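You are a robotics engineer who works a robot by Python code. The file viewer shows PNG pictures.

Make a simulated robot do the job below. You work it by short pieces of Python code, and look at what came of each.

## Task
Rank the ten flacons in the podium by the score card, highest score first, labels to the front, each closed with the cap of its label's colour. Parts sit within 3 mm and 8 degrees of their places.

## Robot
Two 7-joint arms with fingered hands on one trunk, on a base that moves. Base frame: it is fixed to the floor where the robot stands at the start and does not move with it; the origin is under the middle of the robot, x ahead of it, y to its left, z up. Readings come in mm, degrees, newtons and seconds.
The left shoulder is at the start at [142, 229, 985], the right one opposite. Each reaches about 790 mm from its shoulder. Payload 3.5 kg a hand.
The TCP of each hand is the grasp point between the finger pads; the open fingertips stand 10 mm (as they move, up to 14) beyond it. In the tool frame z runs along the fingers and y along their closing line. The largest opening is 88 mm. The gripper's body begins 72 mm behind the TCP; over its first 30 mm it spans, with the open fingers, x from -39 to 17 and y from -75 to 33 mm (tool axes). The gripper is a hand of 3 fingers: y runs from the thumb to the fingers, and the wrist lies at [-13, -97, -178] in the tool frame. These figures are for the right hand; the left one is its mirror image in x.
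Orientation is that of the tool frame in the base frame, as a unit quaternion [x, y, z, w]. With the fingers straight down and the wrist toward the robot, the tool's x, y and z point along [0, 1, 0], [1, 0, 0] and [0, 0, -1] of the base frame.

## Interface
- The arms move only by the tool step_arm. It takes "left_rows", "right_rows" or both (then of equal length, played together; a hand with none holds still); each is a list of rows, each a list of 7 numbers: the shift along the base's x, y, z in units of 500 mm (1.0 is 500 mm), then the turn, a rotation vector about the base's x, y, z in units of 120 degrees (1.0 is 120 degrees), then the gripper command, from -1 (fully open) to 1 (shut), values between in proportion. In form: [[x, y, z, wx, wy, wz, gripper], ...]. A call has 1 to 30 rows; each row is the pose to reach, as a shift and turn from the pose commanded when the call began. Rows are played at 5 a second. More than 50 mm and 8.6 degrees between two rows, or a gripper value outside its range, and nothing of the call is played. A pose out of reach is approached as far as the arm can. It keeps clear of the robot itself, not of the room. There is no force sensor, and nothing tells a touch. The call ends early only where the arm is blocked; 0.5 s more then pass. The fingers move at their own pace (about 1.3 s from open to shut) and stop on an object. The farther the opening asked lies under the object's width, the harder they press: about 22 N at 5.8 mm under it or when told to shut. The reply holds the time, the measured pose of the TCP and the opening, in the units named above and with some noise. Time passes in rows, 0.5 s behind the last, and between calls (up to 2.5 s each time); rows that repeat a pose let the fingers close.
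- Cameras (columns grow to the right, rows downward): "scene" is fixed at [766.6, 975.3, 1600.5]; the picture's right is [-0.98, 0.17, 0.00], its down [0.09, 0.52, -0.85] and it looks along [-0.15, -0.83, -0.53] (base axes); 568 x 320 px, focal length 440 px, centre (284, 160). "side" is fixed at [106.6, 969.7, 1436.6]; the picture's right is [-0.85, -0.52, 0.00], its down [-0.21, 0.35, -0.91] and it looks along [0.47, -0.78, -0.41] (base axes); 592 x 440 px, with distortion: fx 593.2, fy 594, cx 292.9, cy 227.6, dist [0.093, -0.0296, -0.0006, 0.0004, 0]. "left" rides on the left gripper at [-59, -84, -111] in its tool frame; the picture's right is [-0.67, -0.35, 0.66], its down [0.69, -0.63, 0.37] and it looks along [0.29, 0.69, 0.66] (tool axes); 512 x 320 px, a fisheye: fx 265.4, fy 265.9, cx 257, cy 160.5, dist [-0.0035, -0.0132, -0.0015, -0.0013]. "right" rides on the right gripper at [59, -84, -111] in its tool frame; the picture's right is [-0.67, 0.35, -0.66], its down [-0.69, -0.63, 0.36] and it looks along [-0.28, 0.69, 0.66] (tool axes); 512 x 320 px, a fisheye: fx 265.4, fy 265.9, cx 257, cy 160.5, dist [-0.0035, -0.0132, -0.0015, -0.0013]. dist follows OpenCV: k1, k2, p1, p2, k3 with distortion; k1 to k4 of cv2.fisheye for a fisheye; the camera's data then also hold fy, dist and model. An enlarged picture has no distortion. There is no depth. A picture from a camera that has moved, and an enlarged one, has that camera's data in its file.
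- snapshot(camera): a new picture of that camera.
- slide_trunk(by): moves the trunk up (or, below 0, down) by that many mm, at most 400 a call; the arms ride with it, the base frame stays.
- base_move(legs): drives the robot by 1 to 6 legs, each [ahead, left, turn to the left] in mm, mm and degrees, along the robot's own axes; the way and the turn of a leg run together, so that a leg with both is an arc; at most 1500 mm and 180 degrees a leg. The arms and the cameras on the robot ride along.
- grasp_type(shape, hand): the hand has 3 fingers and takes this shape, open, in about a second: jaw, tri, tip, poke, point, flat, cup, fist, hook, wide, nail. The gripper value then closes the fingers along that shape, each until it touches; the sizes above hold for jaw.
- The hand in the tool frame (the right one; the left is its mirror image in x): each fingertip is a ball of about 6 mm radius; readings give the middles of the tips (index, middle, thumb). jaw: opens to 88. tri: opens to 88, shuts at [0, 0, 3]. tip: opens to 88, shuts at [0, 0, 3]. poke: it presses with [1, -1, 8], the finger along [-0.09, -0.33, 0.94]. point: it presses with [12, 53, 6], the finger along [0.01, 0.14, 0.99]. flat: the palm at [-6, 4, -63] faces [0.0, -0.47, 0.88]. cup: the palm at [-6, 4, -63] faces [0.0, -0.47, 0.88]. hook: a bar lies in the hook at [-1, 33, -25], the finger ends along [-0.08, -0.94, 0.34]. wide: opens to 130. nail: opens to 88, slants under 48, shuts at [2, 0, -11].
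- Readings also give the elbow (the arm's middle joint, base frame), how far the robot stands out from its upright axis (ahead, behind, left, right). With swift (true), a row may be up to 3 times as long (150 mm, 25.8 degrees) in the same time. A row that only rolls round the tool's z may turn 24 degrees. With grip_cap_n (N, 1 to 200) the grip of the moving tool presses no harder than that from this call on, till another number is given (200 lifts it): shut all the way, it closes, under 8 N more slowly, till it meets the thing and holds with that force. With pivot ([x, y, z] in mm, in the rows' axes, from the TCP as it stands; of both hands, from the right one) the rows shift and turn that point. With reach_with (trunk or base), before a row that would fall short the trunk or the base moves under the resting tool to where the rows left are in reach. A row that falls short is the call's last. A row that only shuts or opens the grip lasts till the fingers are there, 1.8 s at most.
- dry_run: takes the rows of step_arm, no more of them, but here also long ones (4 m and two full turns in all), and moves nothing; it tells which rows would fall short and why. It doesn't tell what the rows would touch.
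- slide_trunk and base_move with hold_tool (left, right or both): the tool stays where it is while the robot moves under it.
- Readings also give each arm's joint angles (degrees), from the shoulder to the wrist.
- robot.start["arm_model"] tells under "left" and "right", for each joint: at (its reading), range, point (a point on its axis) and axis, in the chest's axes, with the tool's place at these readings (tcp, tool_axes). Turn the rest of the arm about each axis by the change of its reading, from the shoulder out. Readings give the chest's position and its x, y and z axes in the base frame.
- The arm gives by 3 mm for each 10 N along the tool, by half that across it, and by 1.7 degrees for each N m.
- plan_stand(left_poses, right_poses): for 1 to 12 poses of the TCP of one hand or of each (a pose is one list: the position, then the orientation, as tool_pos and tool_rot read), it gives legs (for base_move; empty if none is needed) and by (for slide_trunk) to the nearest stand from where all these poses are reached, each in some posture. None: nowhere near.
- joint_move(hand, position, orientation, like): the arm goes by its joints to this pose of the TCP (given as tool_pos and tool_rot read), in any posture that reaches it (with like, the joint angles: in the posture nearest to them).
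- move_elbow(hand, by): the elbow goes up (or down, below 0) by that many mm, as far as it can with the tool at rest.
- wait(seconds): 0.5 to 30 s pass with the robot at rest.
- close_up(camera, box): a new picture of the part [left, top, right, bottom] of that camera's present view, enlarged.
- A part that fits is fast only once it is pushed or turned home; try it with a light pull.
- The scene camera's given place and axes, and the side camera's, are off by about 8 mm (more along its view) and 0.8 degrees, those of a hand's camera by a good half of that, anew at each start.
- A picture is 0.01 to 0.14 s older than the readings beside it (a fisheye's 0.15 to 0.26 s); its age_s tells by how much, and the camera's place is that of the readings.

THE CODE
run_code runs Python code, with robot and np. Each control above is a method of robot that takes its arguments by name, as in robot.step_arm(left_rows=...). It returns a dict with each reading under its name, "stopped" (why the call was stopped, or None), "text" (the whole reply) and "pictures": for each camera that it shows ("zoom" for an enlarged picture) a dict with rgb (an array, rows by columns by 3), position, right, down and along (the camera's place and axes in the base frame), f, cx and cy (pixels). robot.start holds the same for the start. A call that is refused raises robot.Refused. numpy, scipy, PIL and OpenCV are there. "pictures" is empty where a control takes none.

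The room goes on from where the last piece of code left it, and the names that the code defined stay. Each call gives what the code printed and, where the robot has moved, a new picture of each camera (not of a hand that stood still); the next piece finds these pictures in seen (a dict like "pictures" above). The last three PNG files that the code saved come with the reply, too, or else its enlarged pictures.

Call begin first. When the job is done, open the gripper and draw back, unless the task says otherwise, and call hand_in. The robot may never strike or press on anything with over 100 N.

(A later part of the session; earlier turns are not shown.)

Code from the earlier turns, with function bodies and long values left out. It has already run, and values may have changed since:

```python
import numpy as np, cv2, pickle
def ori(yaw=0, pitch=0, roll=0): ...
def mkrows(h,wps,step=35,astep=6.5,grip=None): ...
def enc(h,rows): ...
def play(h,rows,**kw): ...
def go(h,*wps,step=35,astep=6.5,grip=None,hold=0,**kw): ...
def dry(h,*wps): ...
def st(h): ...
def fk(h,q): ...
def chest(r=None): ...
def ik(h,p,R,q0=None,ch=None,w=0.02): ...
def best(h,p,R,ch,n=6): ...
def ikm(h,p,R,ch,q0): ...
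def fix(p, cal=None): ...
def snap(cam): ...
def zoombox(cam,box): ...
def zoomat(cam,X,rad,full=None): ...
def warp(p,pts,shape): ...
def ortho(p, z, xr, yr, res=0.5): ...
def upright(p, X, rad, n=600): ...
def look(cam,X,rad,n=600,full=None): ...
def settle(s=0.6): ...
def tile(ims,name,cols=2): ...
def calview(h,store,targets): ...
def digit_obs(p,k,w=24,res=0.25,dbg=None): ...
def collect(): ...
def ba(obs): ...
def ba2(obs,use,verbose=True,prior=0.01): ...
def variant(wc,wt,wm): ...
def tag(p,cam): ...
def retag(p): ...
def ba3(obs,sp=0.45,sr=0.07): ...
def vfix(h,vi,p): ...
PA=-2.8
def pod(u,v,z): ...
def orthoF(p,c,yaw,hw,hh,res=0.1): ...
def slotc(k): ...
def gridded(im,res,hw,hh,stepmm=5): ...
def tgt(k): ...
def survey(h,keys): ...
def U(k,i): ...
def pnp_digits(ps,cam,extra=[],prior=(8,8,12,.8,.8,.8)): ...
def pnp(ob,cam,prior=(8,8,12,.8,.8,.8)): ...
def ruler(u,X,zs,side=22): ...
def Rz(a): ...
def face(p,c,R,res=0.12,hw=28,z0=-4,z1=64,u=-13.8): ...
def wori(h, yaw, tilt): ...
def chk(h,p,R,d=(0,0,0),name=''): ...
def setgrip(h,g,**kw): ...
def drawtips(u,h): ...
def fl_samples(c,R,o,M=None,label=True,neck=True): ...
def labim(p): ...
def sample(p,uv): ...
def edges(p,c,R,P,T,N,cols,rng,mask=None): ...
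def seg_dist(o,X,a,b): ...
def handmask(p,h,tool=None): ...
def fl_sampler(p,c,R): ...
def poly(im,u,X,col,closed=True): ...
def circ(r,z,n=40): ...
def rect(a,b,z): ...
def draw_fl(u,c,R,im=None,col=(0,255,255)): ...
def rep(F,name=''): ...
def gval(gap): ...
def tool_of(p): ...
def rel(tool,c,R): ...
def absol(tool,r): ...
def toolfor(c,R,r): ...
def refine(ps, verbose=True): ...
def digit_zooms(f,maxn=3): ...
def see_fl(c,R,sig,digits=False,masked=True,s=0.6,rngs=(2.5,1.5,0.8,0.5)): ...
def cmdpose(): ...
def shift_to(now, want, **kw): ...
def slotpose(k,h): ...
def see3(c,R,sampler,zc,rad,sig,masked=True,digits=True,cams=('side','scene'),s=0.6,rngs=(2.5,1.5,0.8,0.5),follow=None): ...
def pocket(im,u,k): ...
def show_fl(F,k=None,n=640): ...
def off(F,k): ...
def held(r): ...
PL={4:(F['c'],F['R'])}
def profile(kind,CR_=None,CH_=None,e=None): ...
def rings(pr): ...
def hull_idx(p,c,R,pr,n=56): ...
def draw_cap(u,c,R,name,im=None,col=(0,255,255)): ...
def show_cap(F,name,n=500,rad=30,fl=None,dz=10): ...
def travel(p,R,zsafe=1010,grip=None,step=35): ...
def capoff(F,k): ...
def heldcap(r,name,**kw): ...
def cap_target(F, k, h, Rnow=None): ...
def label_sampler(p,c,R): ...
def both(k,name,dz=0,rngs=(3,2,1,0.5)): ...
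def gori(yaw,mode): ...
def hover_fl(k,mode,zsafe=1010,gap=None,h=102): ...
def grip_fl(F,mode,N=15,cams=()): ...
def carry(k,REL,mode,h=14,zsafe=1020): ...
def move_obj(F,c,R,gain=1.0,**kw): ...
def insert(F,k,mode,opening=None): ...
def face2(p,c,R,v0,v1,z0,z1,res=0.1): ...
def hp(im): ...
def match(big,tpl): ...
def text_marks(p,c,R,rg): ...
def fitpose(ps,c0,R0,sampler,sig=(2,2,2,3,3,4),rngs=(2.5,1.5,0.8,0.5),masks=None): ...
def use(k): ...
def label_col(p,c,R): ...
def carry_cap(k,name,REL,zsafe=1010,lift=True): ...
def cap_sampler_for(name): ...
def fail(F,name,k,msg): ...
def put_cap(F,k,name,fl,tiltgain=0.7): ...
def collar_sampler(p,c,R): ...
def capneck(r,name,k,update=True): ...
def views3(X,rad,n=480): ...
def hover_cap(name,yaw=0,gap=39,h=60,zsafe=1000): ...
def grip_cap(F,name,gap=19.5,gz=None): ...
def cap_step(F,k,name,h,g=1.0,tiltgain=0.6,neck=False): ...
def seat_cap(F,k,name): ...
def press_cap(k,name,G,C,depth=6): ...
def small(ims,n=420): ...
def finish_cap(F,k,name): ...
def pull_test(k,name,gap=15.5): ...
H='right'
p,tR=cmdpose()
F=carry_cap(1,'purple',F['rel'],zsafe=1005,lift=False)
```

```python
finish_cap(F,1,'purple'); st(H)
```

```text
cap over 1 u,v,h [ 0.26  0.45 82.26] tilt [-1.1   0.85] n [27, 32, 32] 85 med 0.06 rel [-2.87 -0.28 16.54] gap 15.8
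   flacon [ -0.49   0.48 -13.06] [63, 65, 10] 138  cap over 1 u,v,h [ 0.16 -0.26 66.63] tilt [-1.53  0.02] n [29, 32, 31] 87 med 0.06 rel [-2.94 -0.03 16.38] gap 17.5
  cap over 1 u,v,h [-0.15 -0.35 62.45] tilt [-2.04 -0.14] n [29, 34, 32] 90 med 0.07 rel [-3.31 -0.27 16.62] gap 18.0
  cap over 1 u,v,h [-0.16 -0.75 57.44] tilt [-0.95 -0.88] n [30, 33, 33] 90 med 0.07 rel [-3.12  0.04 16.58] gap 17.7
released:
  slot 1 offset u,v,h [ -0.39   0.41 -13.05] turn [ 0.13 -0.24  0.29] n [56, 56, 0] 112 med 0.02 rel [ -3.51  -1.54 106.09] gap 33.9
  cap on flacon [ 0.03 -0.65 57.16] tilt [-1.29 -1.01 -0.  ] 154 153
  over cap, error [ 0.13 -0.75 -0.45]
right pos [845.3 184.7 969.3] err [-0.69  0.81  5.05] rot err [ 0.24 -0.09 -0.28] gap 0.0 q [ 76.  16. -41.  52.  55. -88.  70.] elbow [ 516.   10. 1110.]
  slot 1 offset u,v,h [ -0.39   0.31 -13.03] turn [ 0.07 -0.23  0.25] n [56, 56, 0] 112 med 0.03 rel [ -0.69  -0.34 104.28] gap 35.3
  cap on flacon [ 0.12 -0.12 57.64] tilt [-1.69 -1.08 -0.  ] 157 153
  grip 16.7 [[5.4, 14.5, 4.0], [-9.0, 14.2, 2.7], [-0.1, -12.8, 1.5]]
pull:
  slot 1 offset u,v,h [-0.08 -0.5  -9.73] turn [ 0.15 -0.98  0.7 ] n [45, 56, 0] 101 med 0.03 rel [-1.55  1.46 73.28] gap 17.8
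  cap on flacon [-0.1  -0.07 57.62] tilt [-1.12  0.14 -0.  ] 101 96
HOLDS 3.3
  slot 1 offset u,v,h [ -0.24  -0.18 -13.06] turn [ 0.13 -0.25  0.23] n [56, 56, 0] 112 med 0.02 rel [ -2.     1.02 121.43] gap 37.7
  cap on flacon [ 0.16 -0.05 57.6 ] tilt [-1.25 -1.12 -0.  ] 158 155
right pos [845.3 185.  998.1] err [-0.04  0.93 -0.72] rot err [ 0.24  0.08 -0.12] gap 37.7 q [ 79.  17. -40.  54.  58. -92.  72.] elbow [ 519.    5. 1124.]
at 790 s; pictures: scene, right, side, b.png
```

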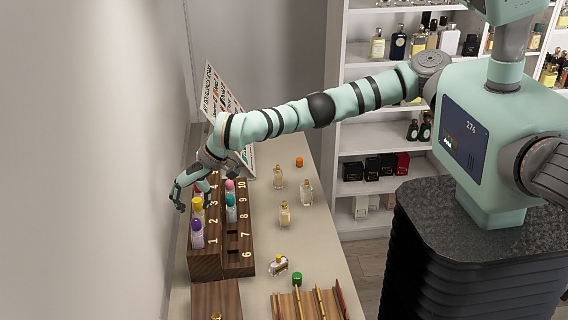

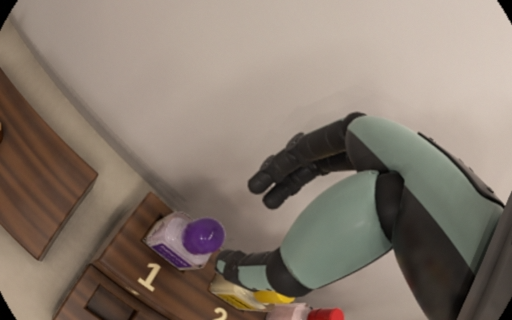

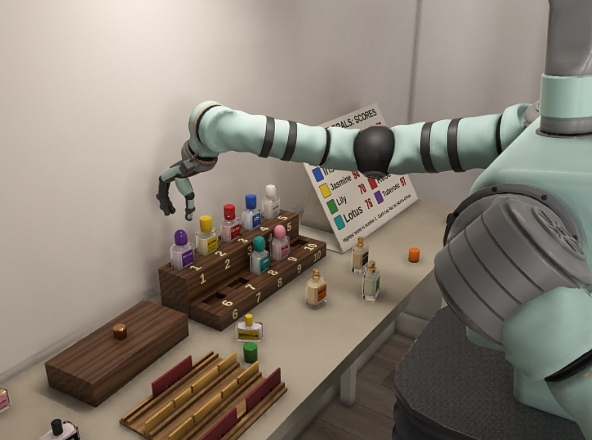

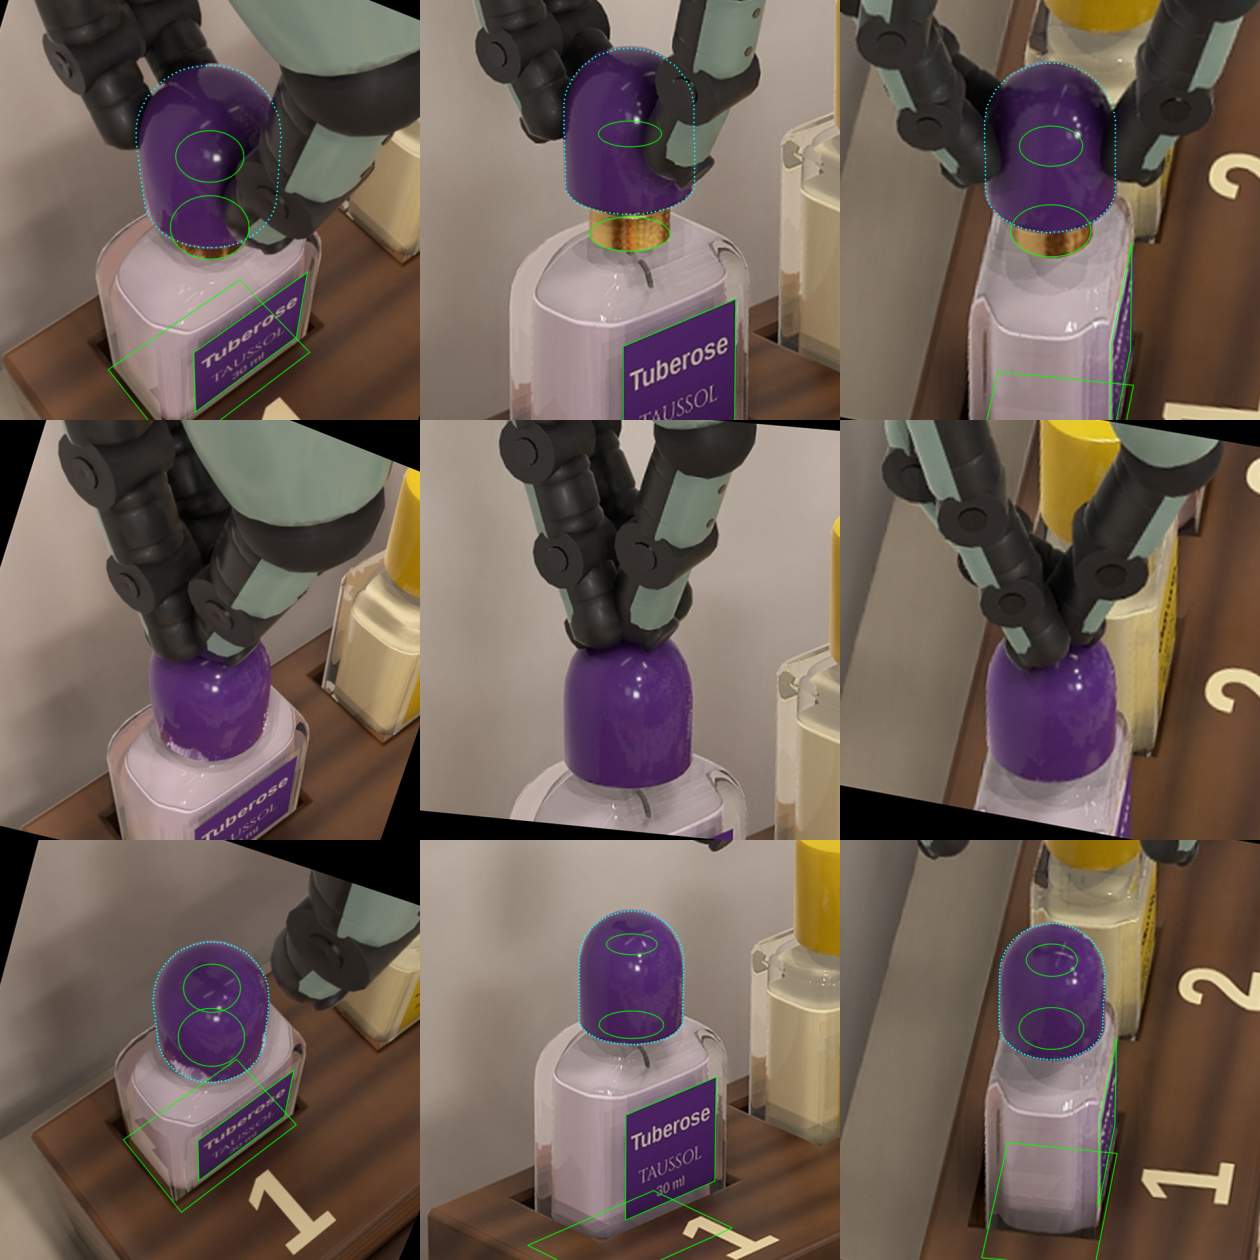

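```python
use('ner'); p,tR=cmdpose()
go(H,(np.r_[p[:2],1015],tR,20),(np.array([720,140,1010.]),ori(40),35),(np.array([640,80,960.]),ori(84),35)); st(H)
F=hover_fl('ner','w',zsafe=940,gap=54); tile(show_fl(F),'a.png',3)
```

```text
right pos [638.8  80.4 961. ] err [-1.2  0.4  1. ] rot err [ 0.36  0.21 -0.42] gap 37.7 q [  46.   45.  -25.  100.  116. -101.   -8.] elbow [ 421. -179. 1045.]
ner c [617.06  51.3  801.26] yaw/tilt [-5.78  0.05  0.01] x [ 1.18 -0.32  0.46  0.01  0.05 -0.04] n 89 89 med 0.03
 hover rel [ -5.94  -0.27 103.98]
right pos [611.   51.7 905.1] err [-2.93 -0.24  2.3 ] rot err [ 0.36  0.33 -0.22] gap 53.1 q [ 35.  45. -22. 102. 112. -98. -15.] elbow [ 374. -193. 1011.]
at 796 s; pictures: scene, right, side, a.png
```

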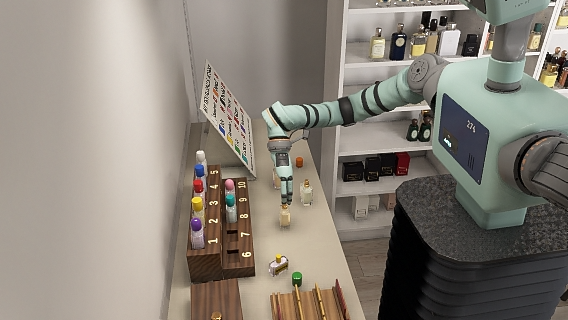

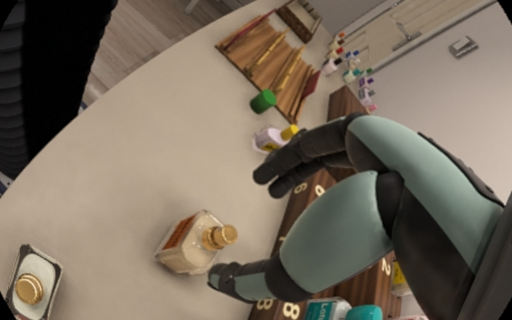

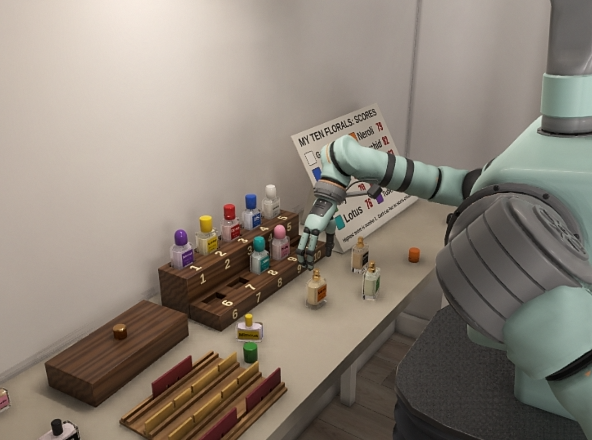

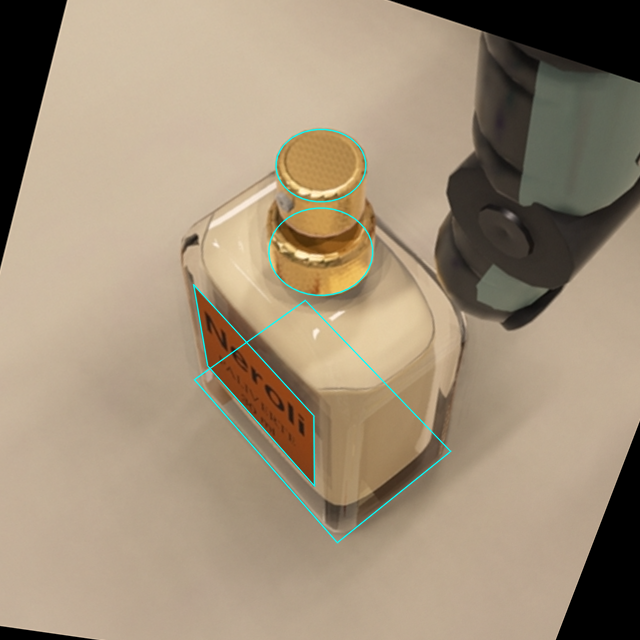

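```python
settle(); st(H); F=see3(F['c'],F['R'],fl_sampler,42,48,(2,2,0.5,.1,.1,2),digits=False,cams=()); print(F['rel'][0])
F=grip_fl(F,'w'); tile(small(F['ims']),'a.png',3); st(H)
```

```text
right pos [611.   51.7 905.2] err [-2.93 -0.24  2.4 ] rot err [ 0.36  0.33 -0.22] gap 53.1 q [ 35.  45. -22. 102. 112. -98. -15.] elbow [ 374. -193. 1011.]
[ -5.82  -0.35 103.82]
 low rel [-0.34 -0.07 35.57] [79] 79
 held c [616.7   51.38 801.12] yaw/tilt [-6.44 -0.04  0.07] x [-0.19 -0.4  -0.39  0.07 -0.09 -0.63] n 76 75 med 0.03
 held rel [-2.11 -0.63 37.23] gap 35.3 [[4.4, 24.5, 3.2], [-9.3, 23.3, 3.1], [-0.2, -25.3, 2.6]]
right pos [614.9  53.2 838. ] err [-1.06  1.29  0.  ] rot err [ 0.36  0.33 -0.22] gap 35.3 q [ 30.  39. -22.  95. 105. -95. -25.] elbow [ 362. -171.  978.]
at 803 s; pictures: scene, right, side, a.png
```

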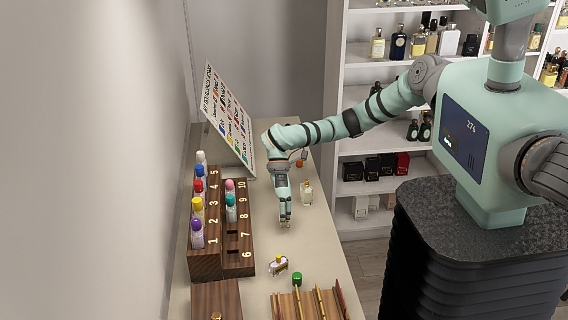

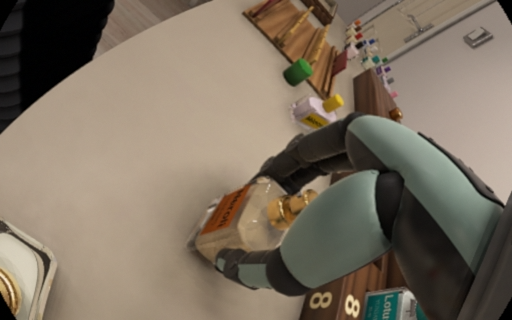

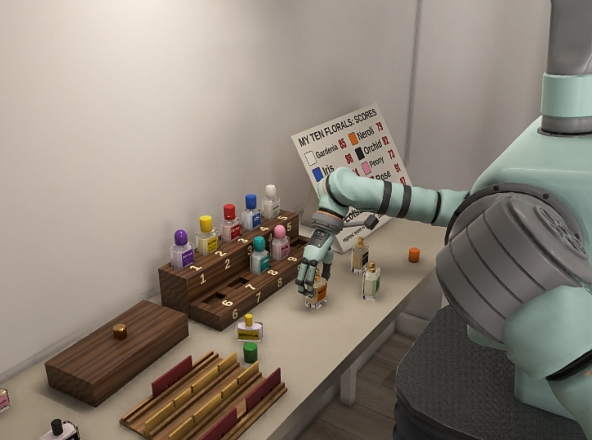

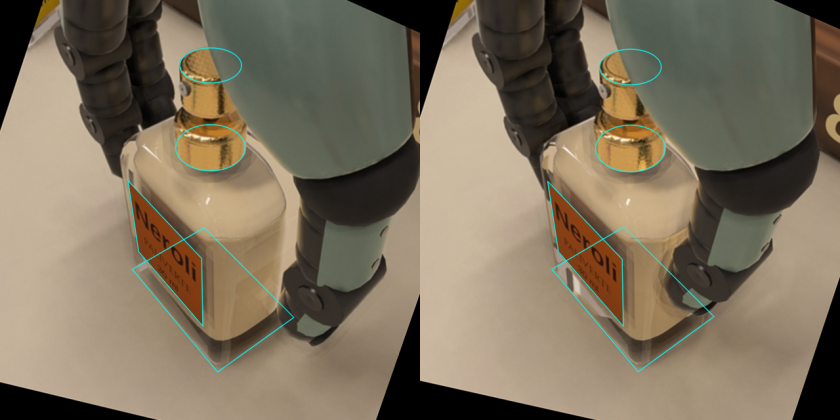

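```python
print(slotc(7),slotc(2),slotc(6),slotc(10))
F=carry(7,F['rel'],'w',zsafe=990); F=held(F['rel']); off(F,7); tile(show_fl(F,7),'a.png',3)
```

```text
[764.95 113.91 836.9 ] [842.56 110.11 890.88] [768.55 187.62 836.9 ] [ 754.13 -107.23  836.9 ]
  slot 7 offset u,v,h [-1.59  1.08 15.41] turn [-0.16 -0.26 -0.21] n [75, 87, 1] 160 med 0.04 rel [-2.27 -0.93 37.15] gap 35.0
right pos [762.9 115.8 888.5] err [0.03 1.16 0.37] rot err [ 0.11 -0.   -0.29] gap 35.0 q [ 63.  25. -29.  48. 108. -97. -39.] elbow [ 492.  -62. 1061.]
  slot 7 offset u,v,h [-1.55  1.01 15.43] turn [-0.19 -0.24 -0.19] n [74, 87, 1] 159 med 0.04 rel [-2.25 -0.95 37.19] gap 35.0
at 810 s; pictures: scene, right, side, a.png
```

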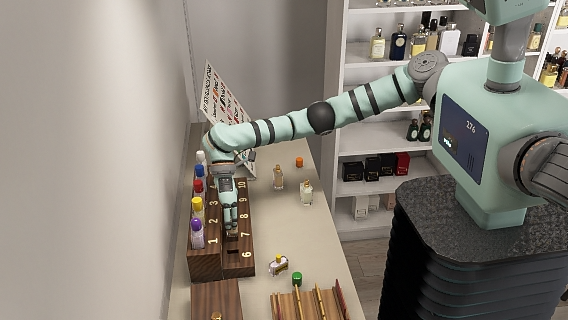

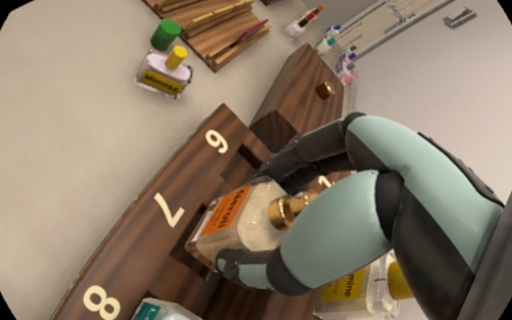

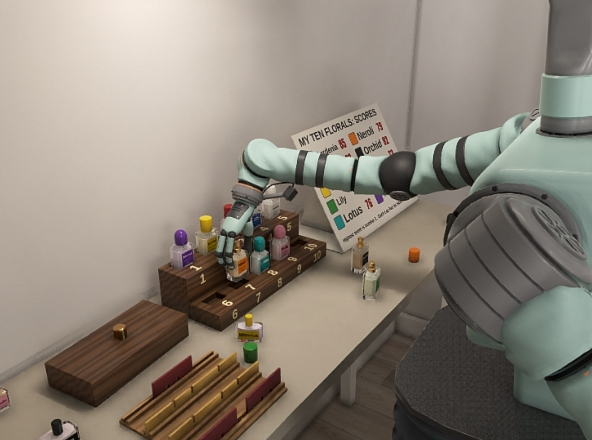

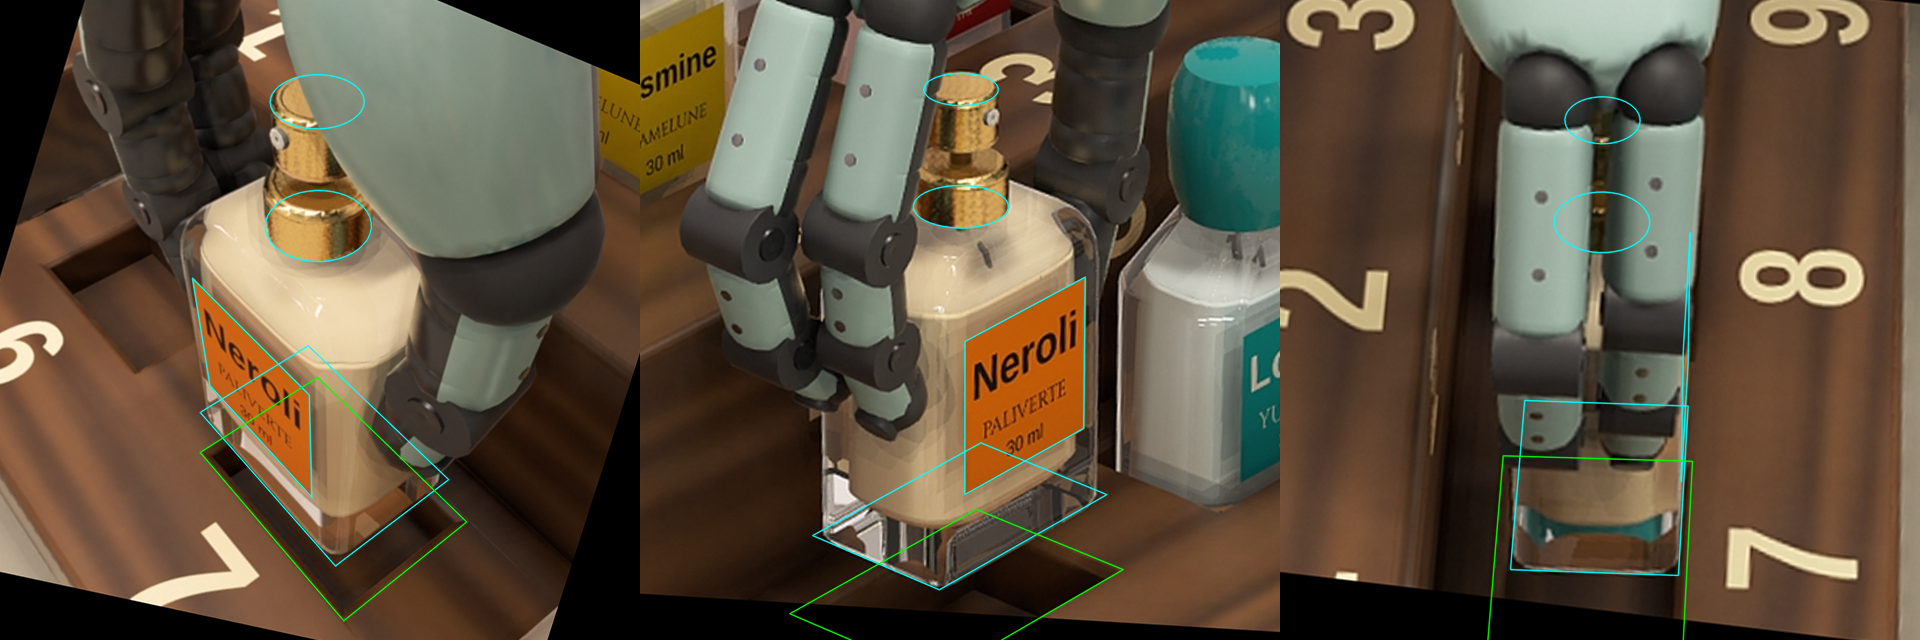

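```python
F=insert(F,7,'w',opening=49); st(H)
```

```text
slot 7 offset u,v,h [0.6  0.39 3.16] turn [-0.19  0.28  1.57] n [75, 88, 2] 159 med 0.02 rel [-2.89 -0.73 37.14] gap 35.2
  slot 7 offset u,v,h [0.3  0.33 3.7 ] turn [ 0.11  0.17 -0.74] n [74, 89, 1] 162 med 0.06 rel [-2.3  -1.16 37.18] gap 35.2
  slot 7 offset u,v,h [-0.41 -0.24 -4.85] turn [ 0.33 -0.51 -0.8 ] n [76, 88, 1] 163 med 0.03 rel [-2.7  -0.72 37.1 ] gap 35.2
  slot 7 offset u,v,h [ -0.01   0.42 -13.13] turn [ 0.06 -0.08 -0.92] n [75, 89, 2] 164 med 0.04 rel [-2.43 -0.91 36.93] gap 35.2
placed:
  slot 7 offset u,v,h [ -0.19   0.42 -13.12] turn [ 0.16  0.02 -0.91] n [88, 89, 18] 194 med 0.04 rel [ -2.57  -1.05 107.83] gap 49.2
right pos [763.  114.5 930.7] err [-0.98  1.43  0.02] rot err [ 0.24  0.2  -0.23] gap 49.2 q [  65.   27.  -28.   53.  112. -101.  -32.] elbow [ 499.  -70. 1076.]
at 820 s; pictures: scene, right, side, b.png
```

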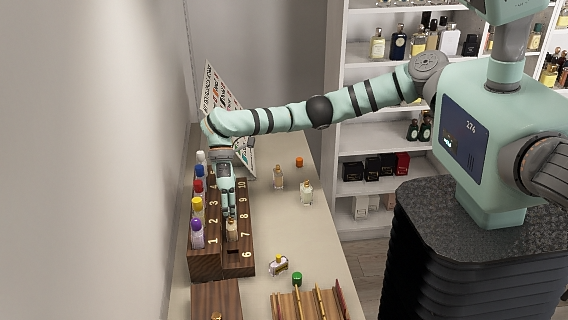

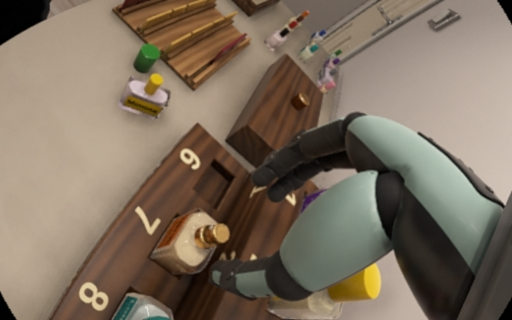

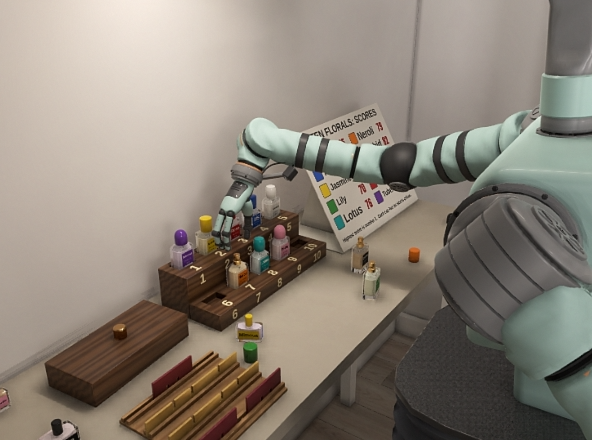

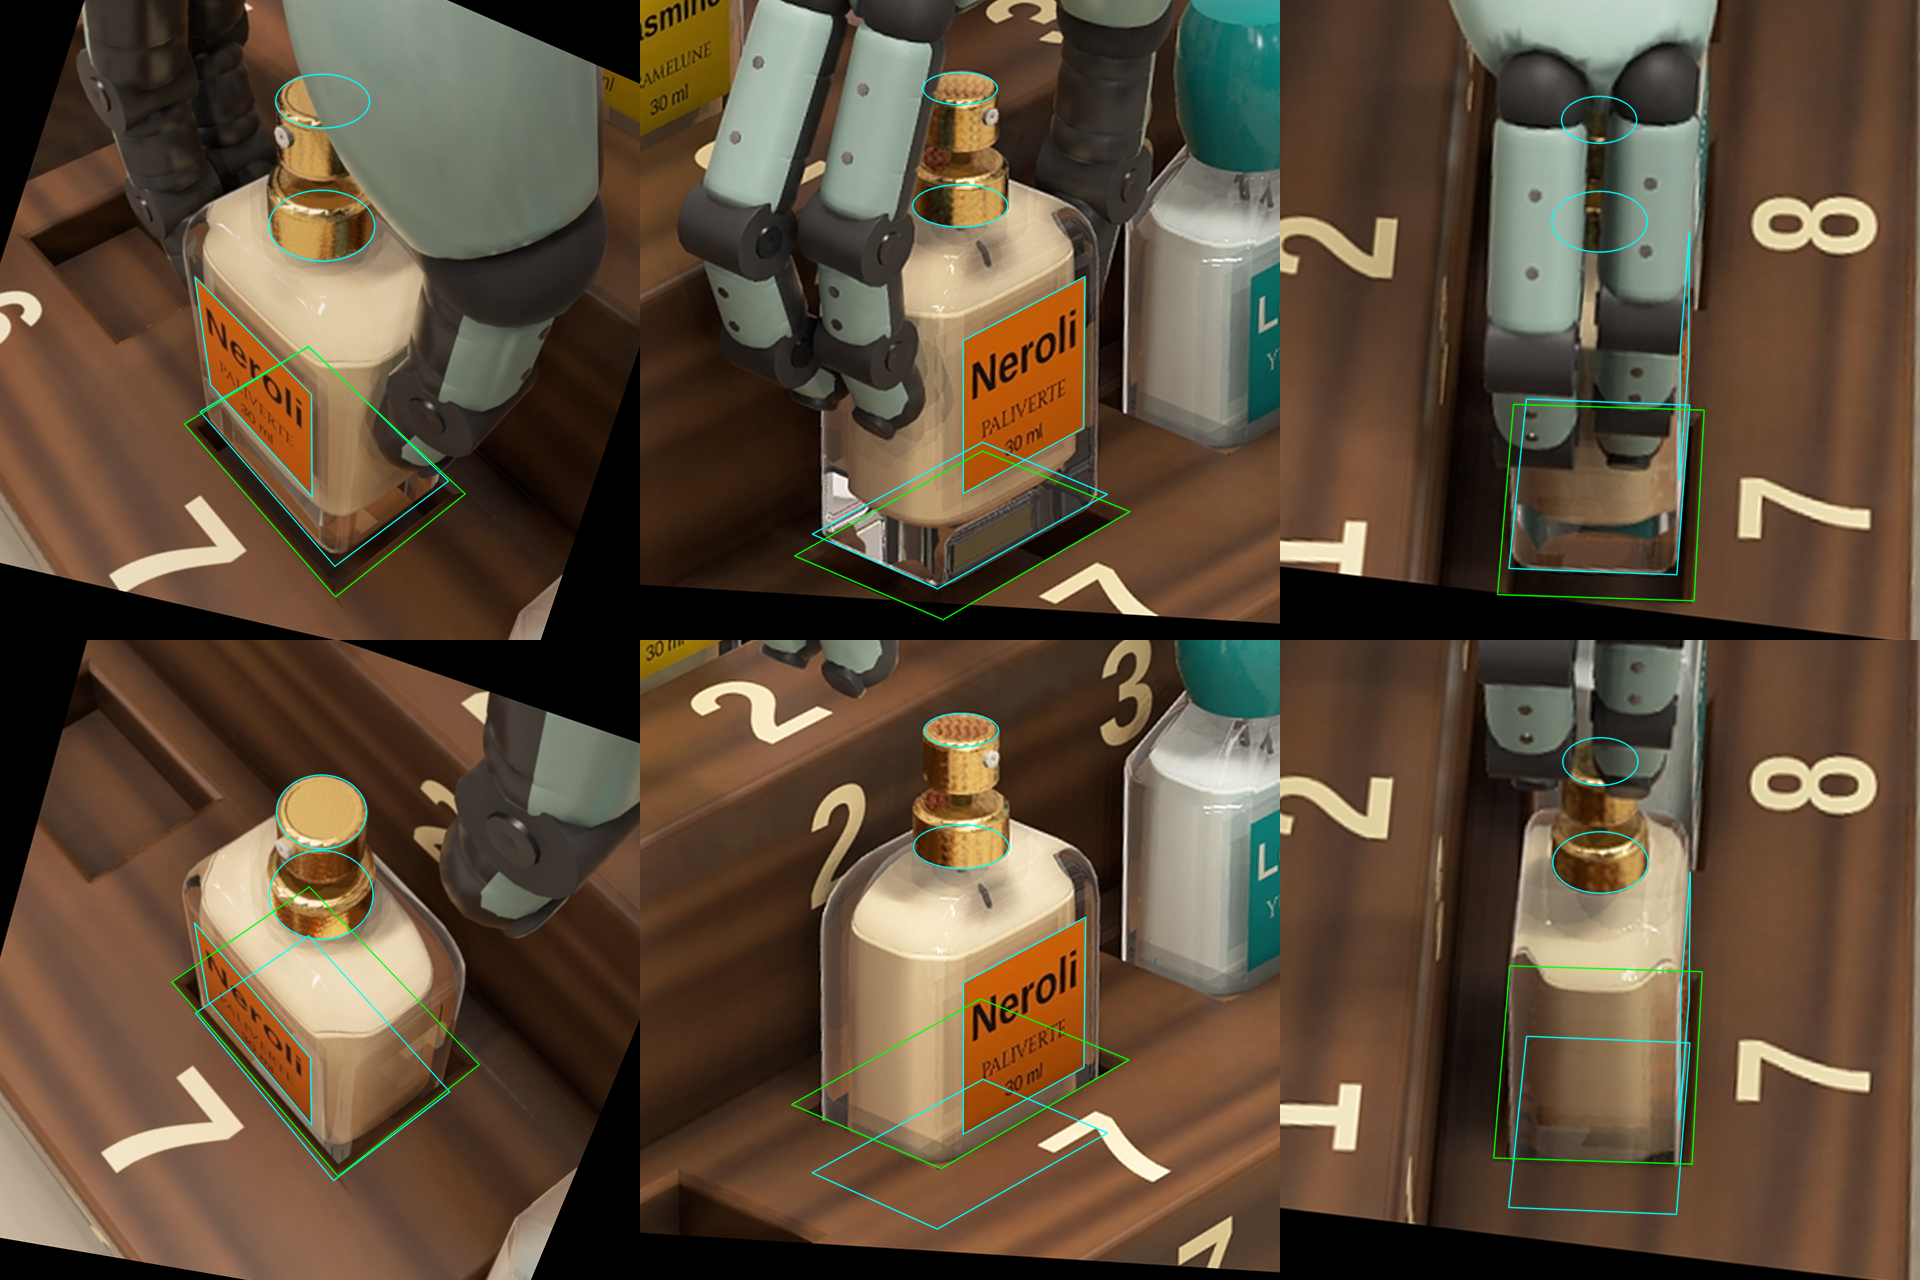

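```python
p,tR=cmdpose()
go(H,(np.r_[p[:2],960],tR,20),(np.array([660,60,960.]),tR,35),(np.array([590,-100,940.]),ori(30),35)); st(H)
F=hover_cap('orange',yaw=10,zsafe=930); st(H); tile(show_cap(F,'orange'),'a.png',3)
```

```text
right pos [ 586.5 -100.8  940.9] err [-3.5 -0.8  0.9] rot err [ 0.  0. -0.] gap 49.5 q [  9.  64.   1. 120.  92. -82.  23.] elbow [ 256. -273. 1047.]
orange hover rel [-2.87 -0.31 59.38] c [ 517.62 -231.3   800.82] [45] 45
right pos [ 517.4 -228.   860.1] err [ 0.57  1.7  -0.7 ] rot err [ 0.34 -0.13 -0.18] gap 39.4 q [-17.  52.  20. 114.  81. -72.  12.] elbow [ 137. -247. 1014.]
at 827 s; pictures: scene, right, side, a.png
```

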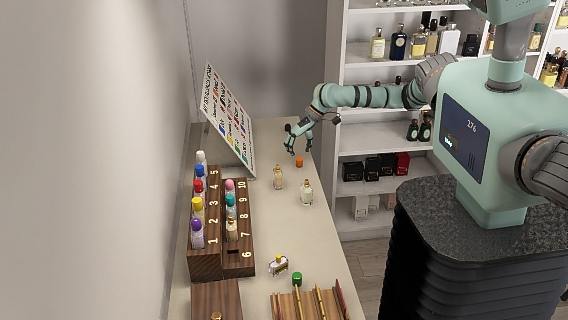

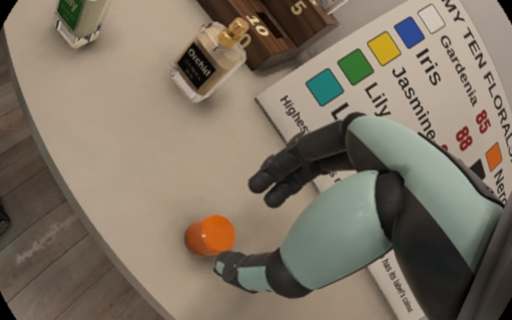

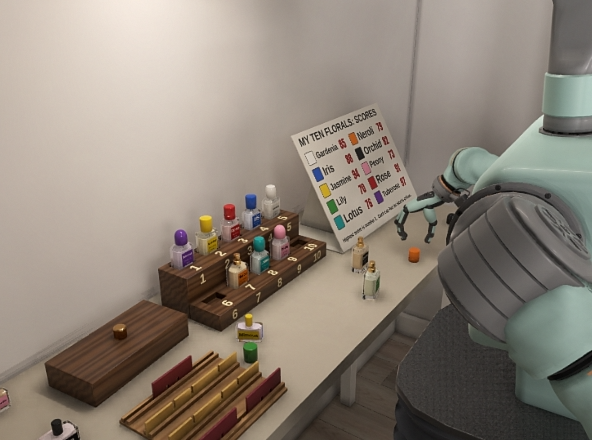

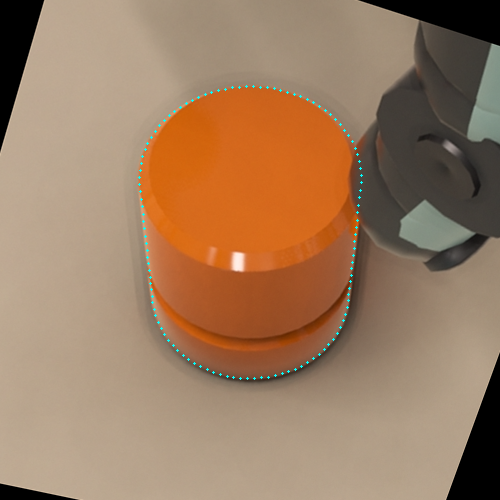

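```python
F=grip_cap(F,'orange',gap=16.3); tile(small(F['ims']),'a.png',3); st(H)
```

```text
low rel [-1.16  0.35 18.89] [44] 44
 held rel [-1.25 -0.09 18.65] tilt [ 0.13 -0.32 -0.  ] [33] 33 gap 20.8 [[6.1, 14.1, 2.9], [-9.7, 15.5, 3.1], [-0.3, -15.9, 1.9]]
right pos [ 515.6 -229.9  819.4] err [-1.33  1.16 -0.51] rot err [ 0.34 -0.13 -0.18] gap 20.8 q [-16.  47.  17. 110.  77. -69.   6.] elbow [ 136. -233.  993.]
at 832 s; pictures: scene, right, side, a.png
```

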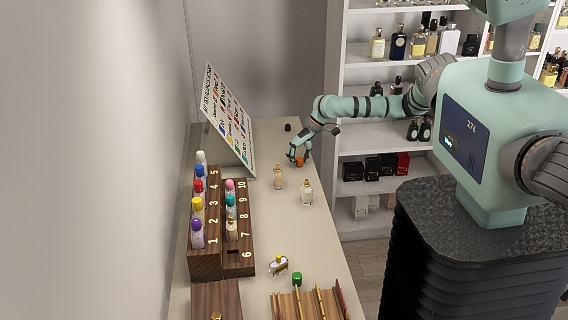

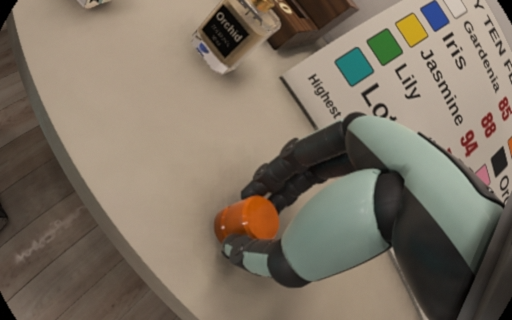

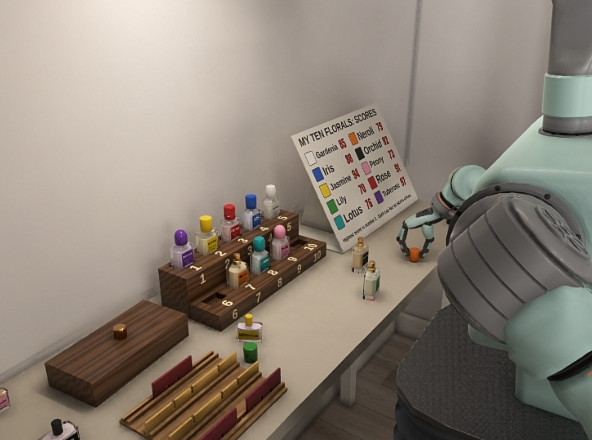

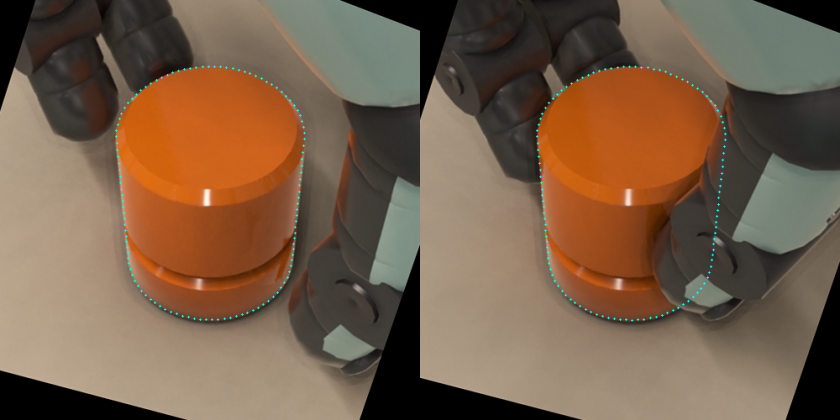

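```python
p,tR=cmdpose(); go(H,(p+[0,0,16],tR,6),(p+[0,0,60],tR,18),(p+[0,0,120],tR,25),(np.array([590,-60,945.]),ori(40),30),(np.array([660,70,960.]),ori(PA+90),30)); st(H)
F=carry_cap(7,'orange',F['rel'],zsafe=960,lift=False); tile(small(show_cap(F,'orange',640,40,PL[7],-5)),'a.png',3)
```

```text
right pos [660.4  69.3 959. ] err [ 0.4 -0.7 -1. ] rot err [ 0.    0.   -0.06] gap 20.6 q [  50.   45.  -27.   92.  120. -103.  -14.] elbow [ 434. -169. 1052.]
  cap over 7 u,v,h [-0.29  2.16 89.71] tilt [-0.99 -0.15] n [33, 40, 16] 72 med 0.09 rel [-2.07 -0.38 19.59] gap 19.1
right pos [763.1 116.4 932. ] err [-0.43  1.91 -0.42] rot err [ 0.01  0.23 -0.06] gap 19.1 q [  66.   28.  -30.   52.  113. -101.  -33.] elbow [ 499.  -70. 1080.]
at 841 s; pictures: scene, right, side, a.png
```

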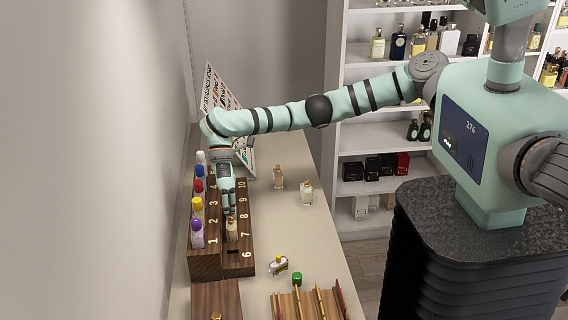

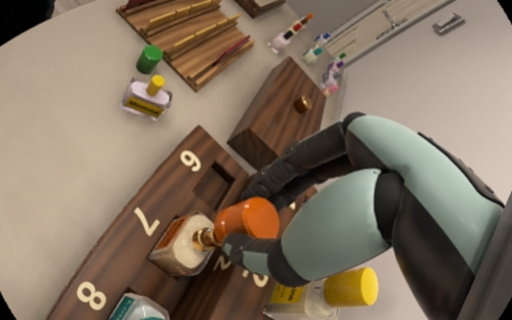

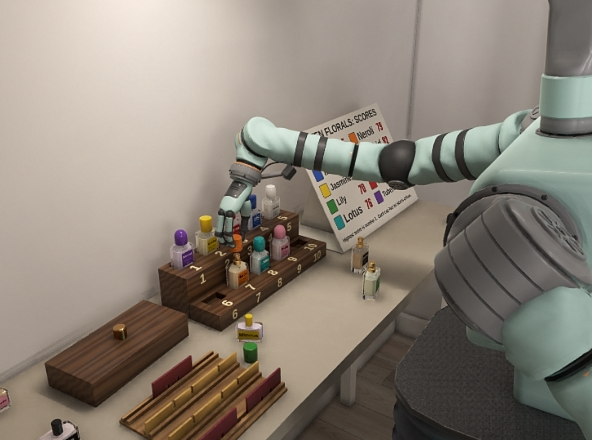

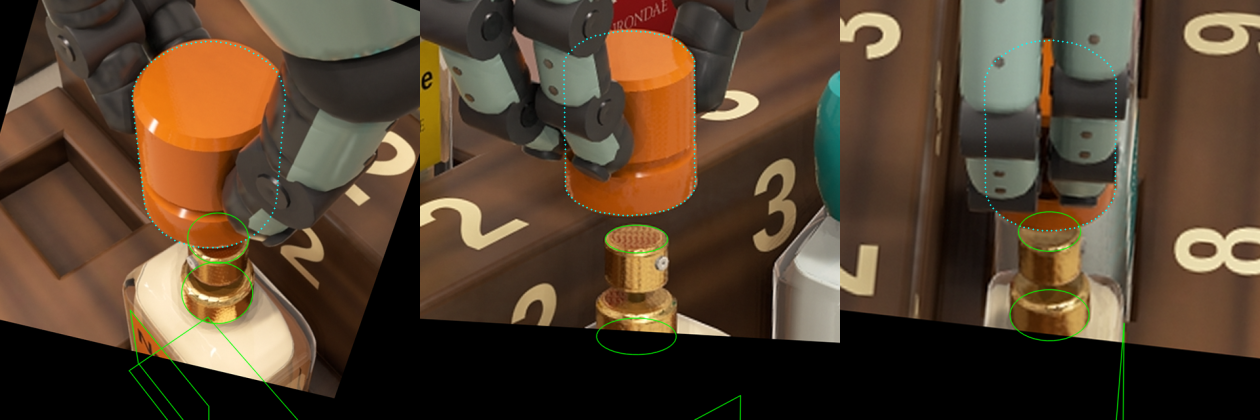

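```python
finish_cap(F,7,'orange'); st(H)
```

```text
cap over 7 u,v,h [-0.32 -0.29 81.63] tilt [-0.15 -0.24] n [33, 39, 14] 73 med 0.11 rel [-2.31 -0.46 19.38] gap 20.1
   flacon [ -0.16   0.4  -13.11] [62, 66, 13] 141  cap over 7 u,v,h [ 0.45 -0.87 67.42] tilt [-0.33 -0.3 ] n [32, 39, 11] 82 med 0.1 rel [-2.35 -0.43 19.22] gap 20.1
   flacon [ -0.14   0.29 -13.11] [62, 66, 11] 134  cap over 7 u,v,h [ 0.54 -0.26 66.77] tilt [-0.18 -0.47] n [32, 39, 11] 76 med 0.1 rel [-2.39 -0.47 19.33] gap 20.1
   flacon [ -0.2    0.32 -13.08] [62, 66, 11] 139  cap over 7 u,v,h [ 0.5  -0.28 66.75] tilt [-0.23 -0.4 ] n [33, 39, 12] 83 med 0.09 rel [-2.32 -0.44 19.3 ] gap 20.1
   flacon [ -0.14   0.38 -13.13] [61, 66, 12] 138  cap over 7 u,v,h [-0.77 -0.19 67.54] tilt [-0.16 -0.4 ] n [32, 40, 11] 83 med 0.1 rel [-2.06 -0.55 19.27] gap 19.9
  cap over 7 u,v,h [-0.51  1.19 65.04] tilt [-2.21 -2.26] n [33, 40, 10] 81 med 0.1 rel [-2.45 -0.7  18.2 ] gap 19.8
  caught on the collar; letting go
released:
  slot 7 offset u,v,h [ -0.01   0.36 -13.01] turn [ 0.08 -0.19 -0.88] n [55, 56, 0] 100 med 0.07 rel [ -3.63  -2.3  113.61] gap 35.4
  cap on flacon [ 0.4   0.08 57.17] tilt [-0.76 -0.08  0.  ] 137 137
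  over cap, error [ 0.47  0.13 -0.26]
right pos [764.2 114.8 918.1] err [-0.68  1.88  7.43] rot err [0.35 0.11 0.05] gap 0.0 q [ 66.  26. -29.  50. 111. -99. -36.] elbow [ 497.  -63. 1081.]
  slot 7 offset u,v,h [  0.02   0.44 -13.01] turn [ 0.11 -0.15 -0.87] n [55, 56, 0] 98 med 0.06 rel [ -1.58   0.08 103.62] gap 38.2
  cap on flacon [ 0.21 -0.06 57.55] tilt [-0.51  0.03 -0.  ] 126 126
  grip 19.9 [[5.4, 14.7, 2.5], [-9.2, 15.8, 2.2], [-0.1, -15.3, 2.5]]
pull:
  slot 7 offset u,v,h [ 0.53  0.06 -9.38] turn [-0.74 -0.17 -1.02] n [55, 56, 0] 111 med 0.05 rel [-2.22 -1.21 76.92] gap 19.2
  cap on flacon [ 0.11  0.09 57.85] tilt [-0.34 -0.72  0.  ] 86 86
HOLDS 3.6
  slot 7 offset u,v,h [  0.64  -0.24 -13.05] turn [ 0.13 -0.16 -0.97] n [55, 56, 0] 100 med 0.08 rel [ -2.35  -0.17 125.66] gap 37.9
  cap on flacon [ 0.18 -0.09 57.66] tilt [-0.74  0.04  0.  ] 159 159
right pos [763.8 112.4 949.7] err [-1.06 -0.77  0.91] rot err [0.12 0.34 0.05] gap 37.9 q [  67.   28.  -29.   53.  114. -103.  -31.] elbow [ 501.  -71. 1089.]
at 873 s; pictures: scene, right, side, b.png
```

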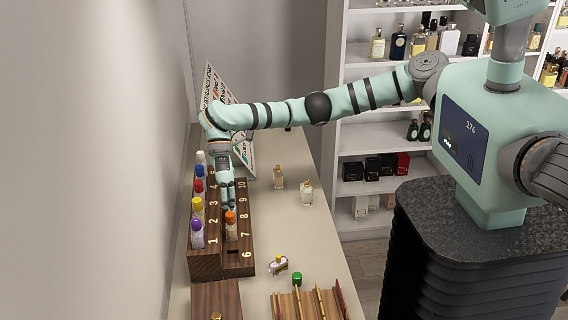

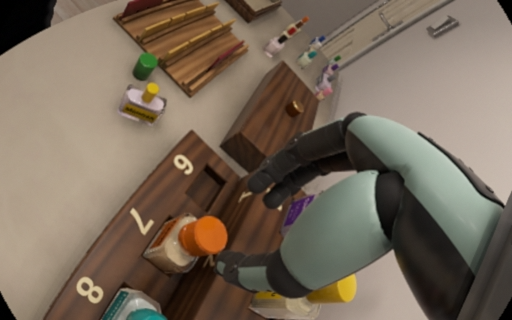

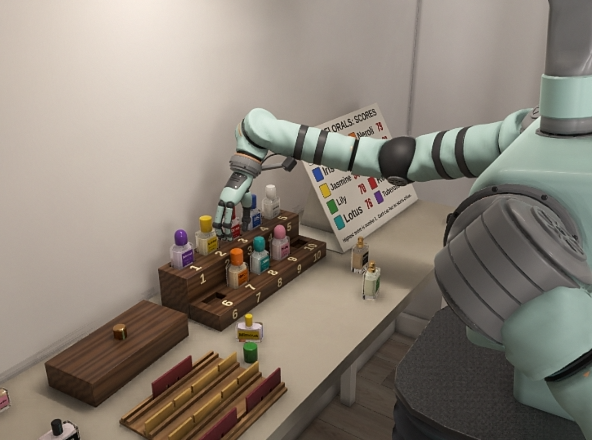

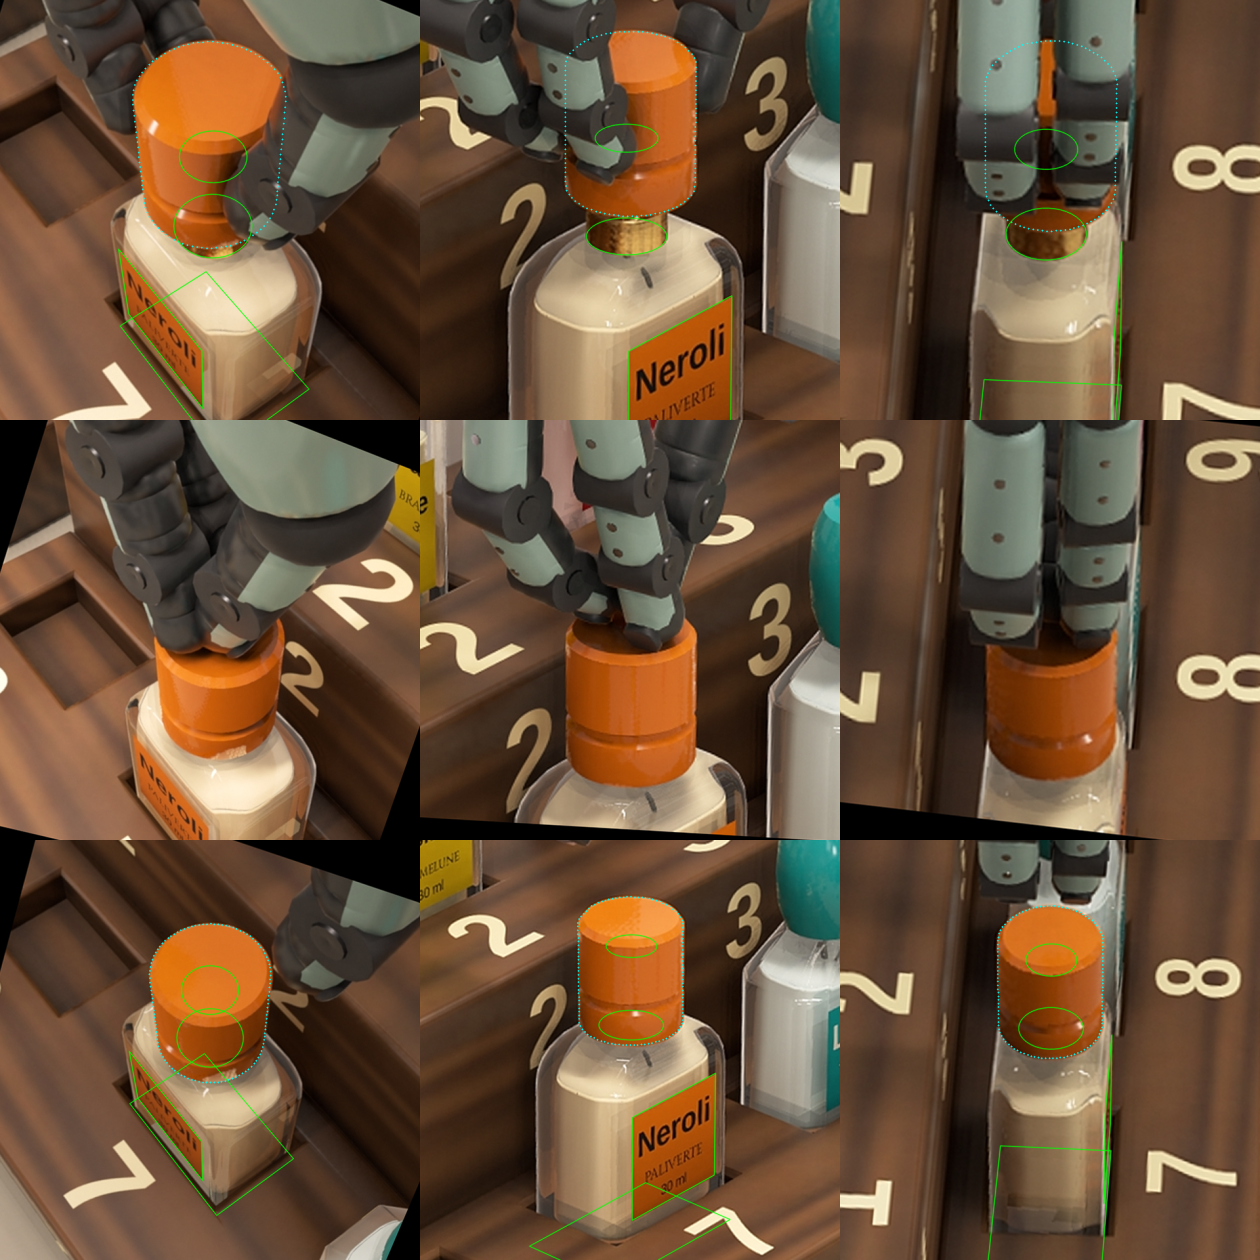

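```python
use('orc'); p,tR=cmdpose()
go(H,(np.r_[p[:2],965],tR,20),(np.array([650,50,960.]),tR,35),(np.array([605,-80,945.]),ori(90),35)); st(H)
F=hover_fl('orc','w',zsafe=935,gap=54); tile(show_fl(F),'a.png',3)
```

```text
right pos [604.1 -81.5 943.8] err [-0.9 -1.5 -1.2] rot err [-0.11  0.23 -0.46] gap 37.9 q [  32.   62.  -14.   95.  135. -108.  -30.] elbow [ 347. -250. 1068.]
orc c [ 606.63 -128.7   800.77] yaw/tilt [ 0.17 -0.03  0.  ] x [ 0.43 -1.37 -0.03  0.   -0.03 -0.04] n 90 90 med 0.03
 hover rel [ -2.92  -0.45 102.52]
right pos [ 603.6 -127.8  903.1] err [-0.59 -0.46  0.3 ] rot err [-0.    0.11  0.02] gap 53.3 q [  28.   60.  -11.   86.  134. -111.  -40.] elbow [ 333. -251. 1052.]
at 878 s; pictures: scene, right, side, a.png
```

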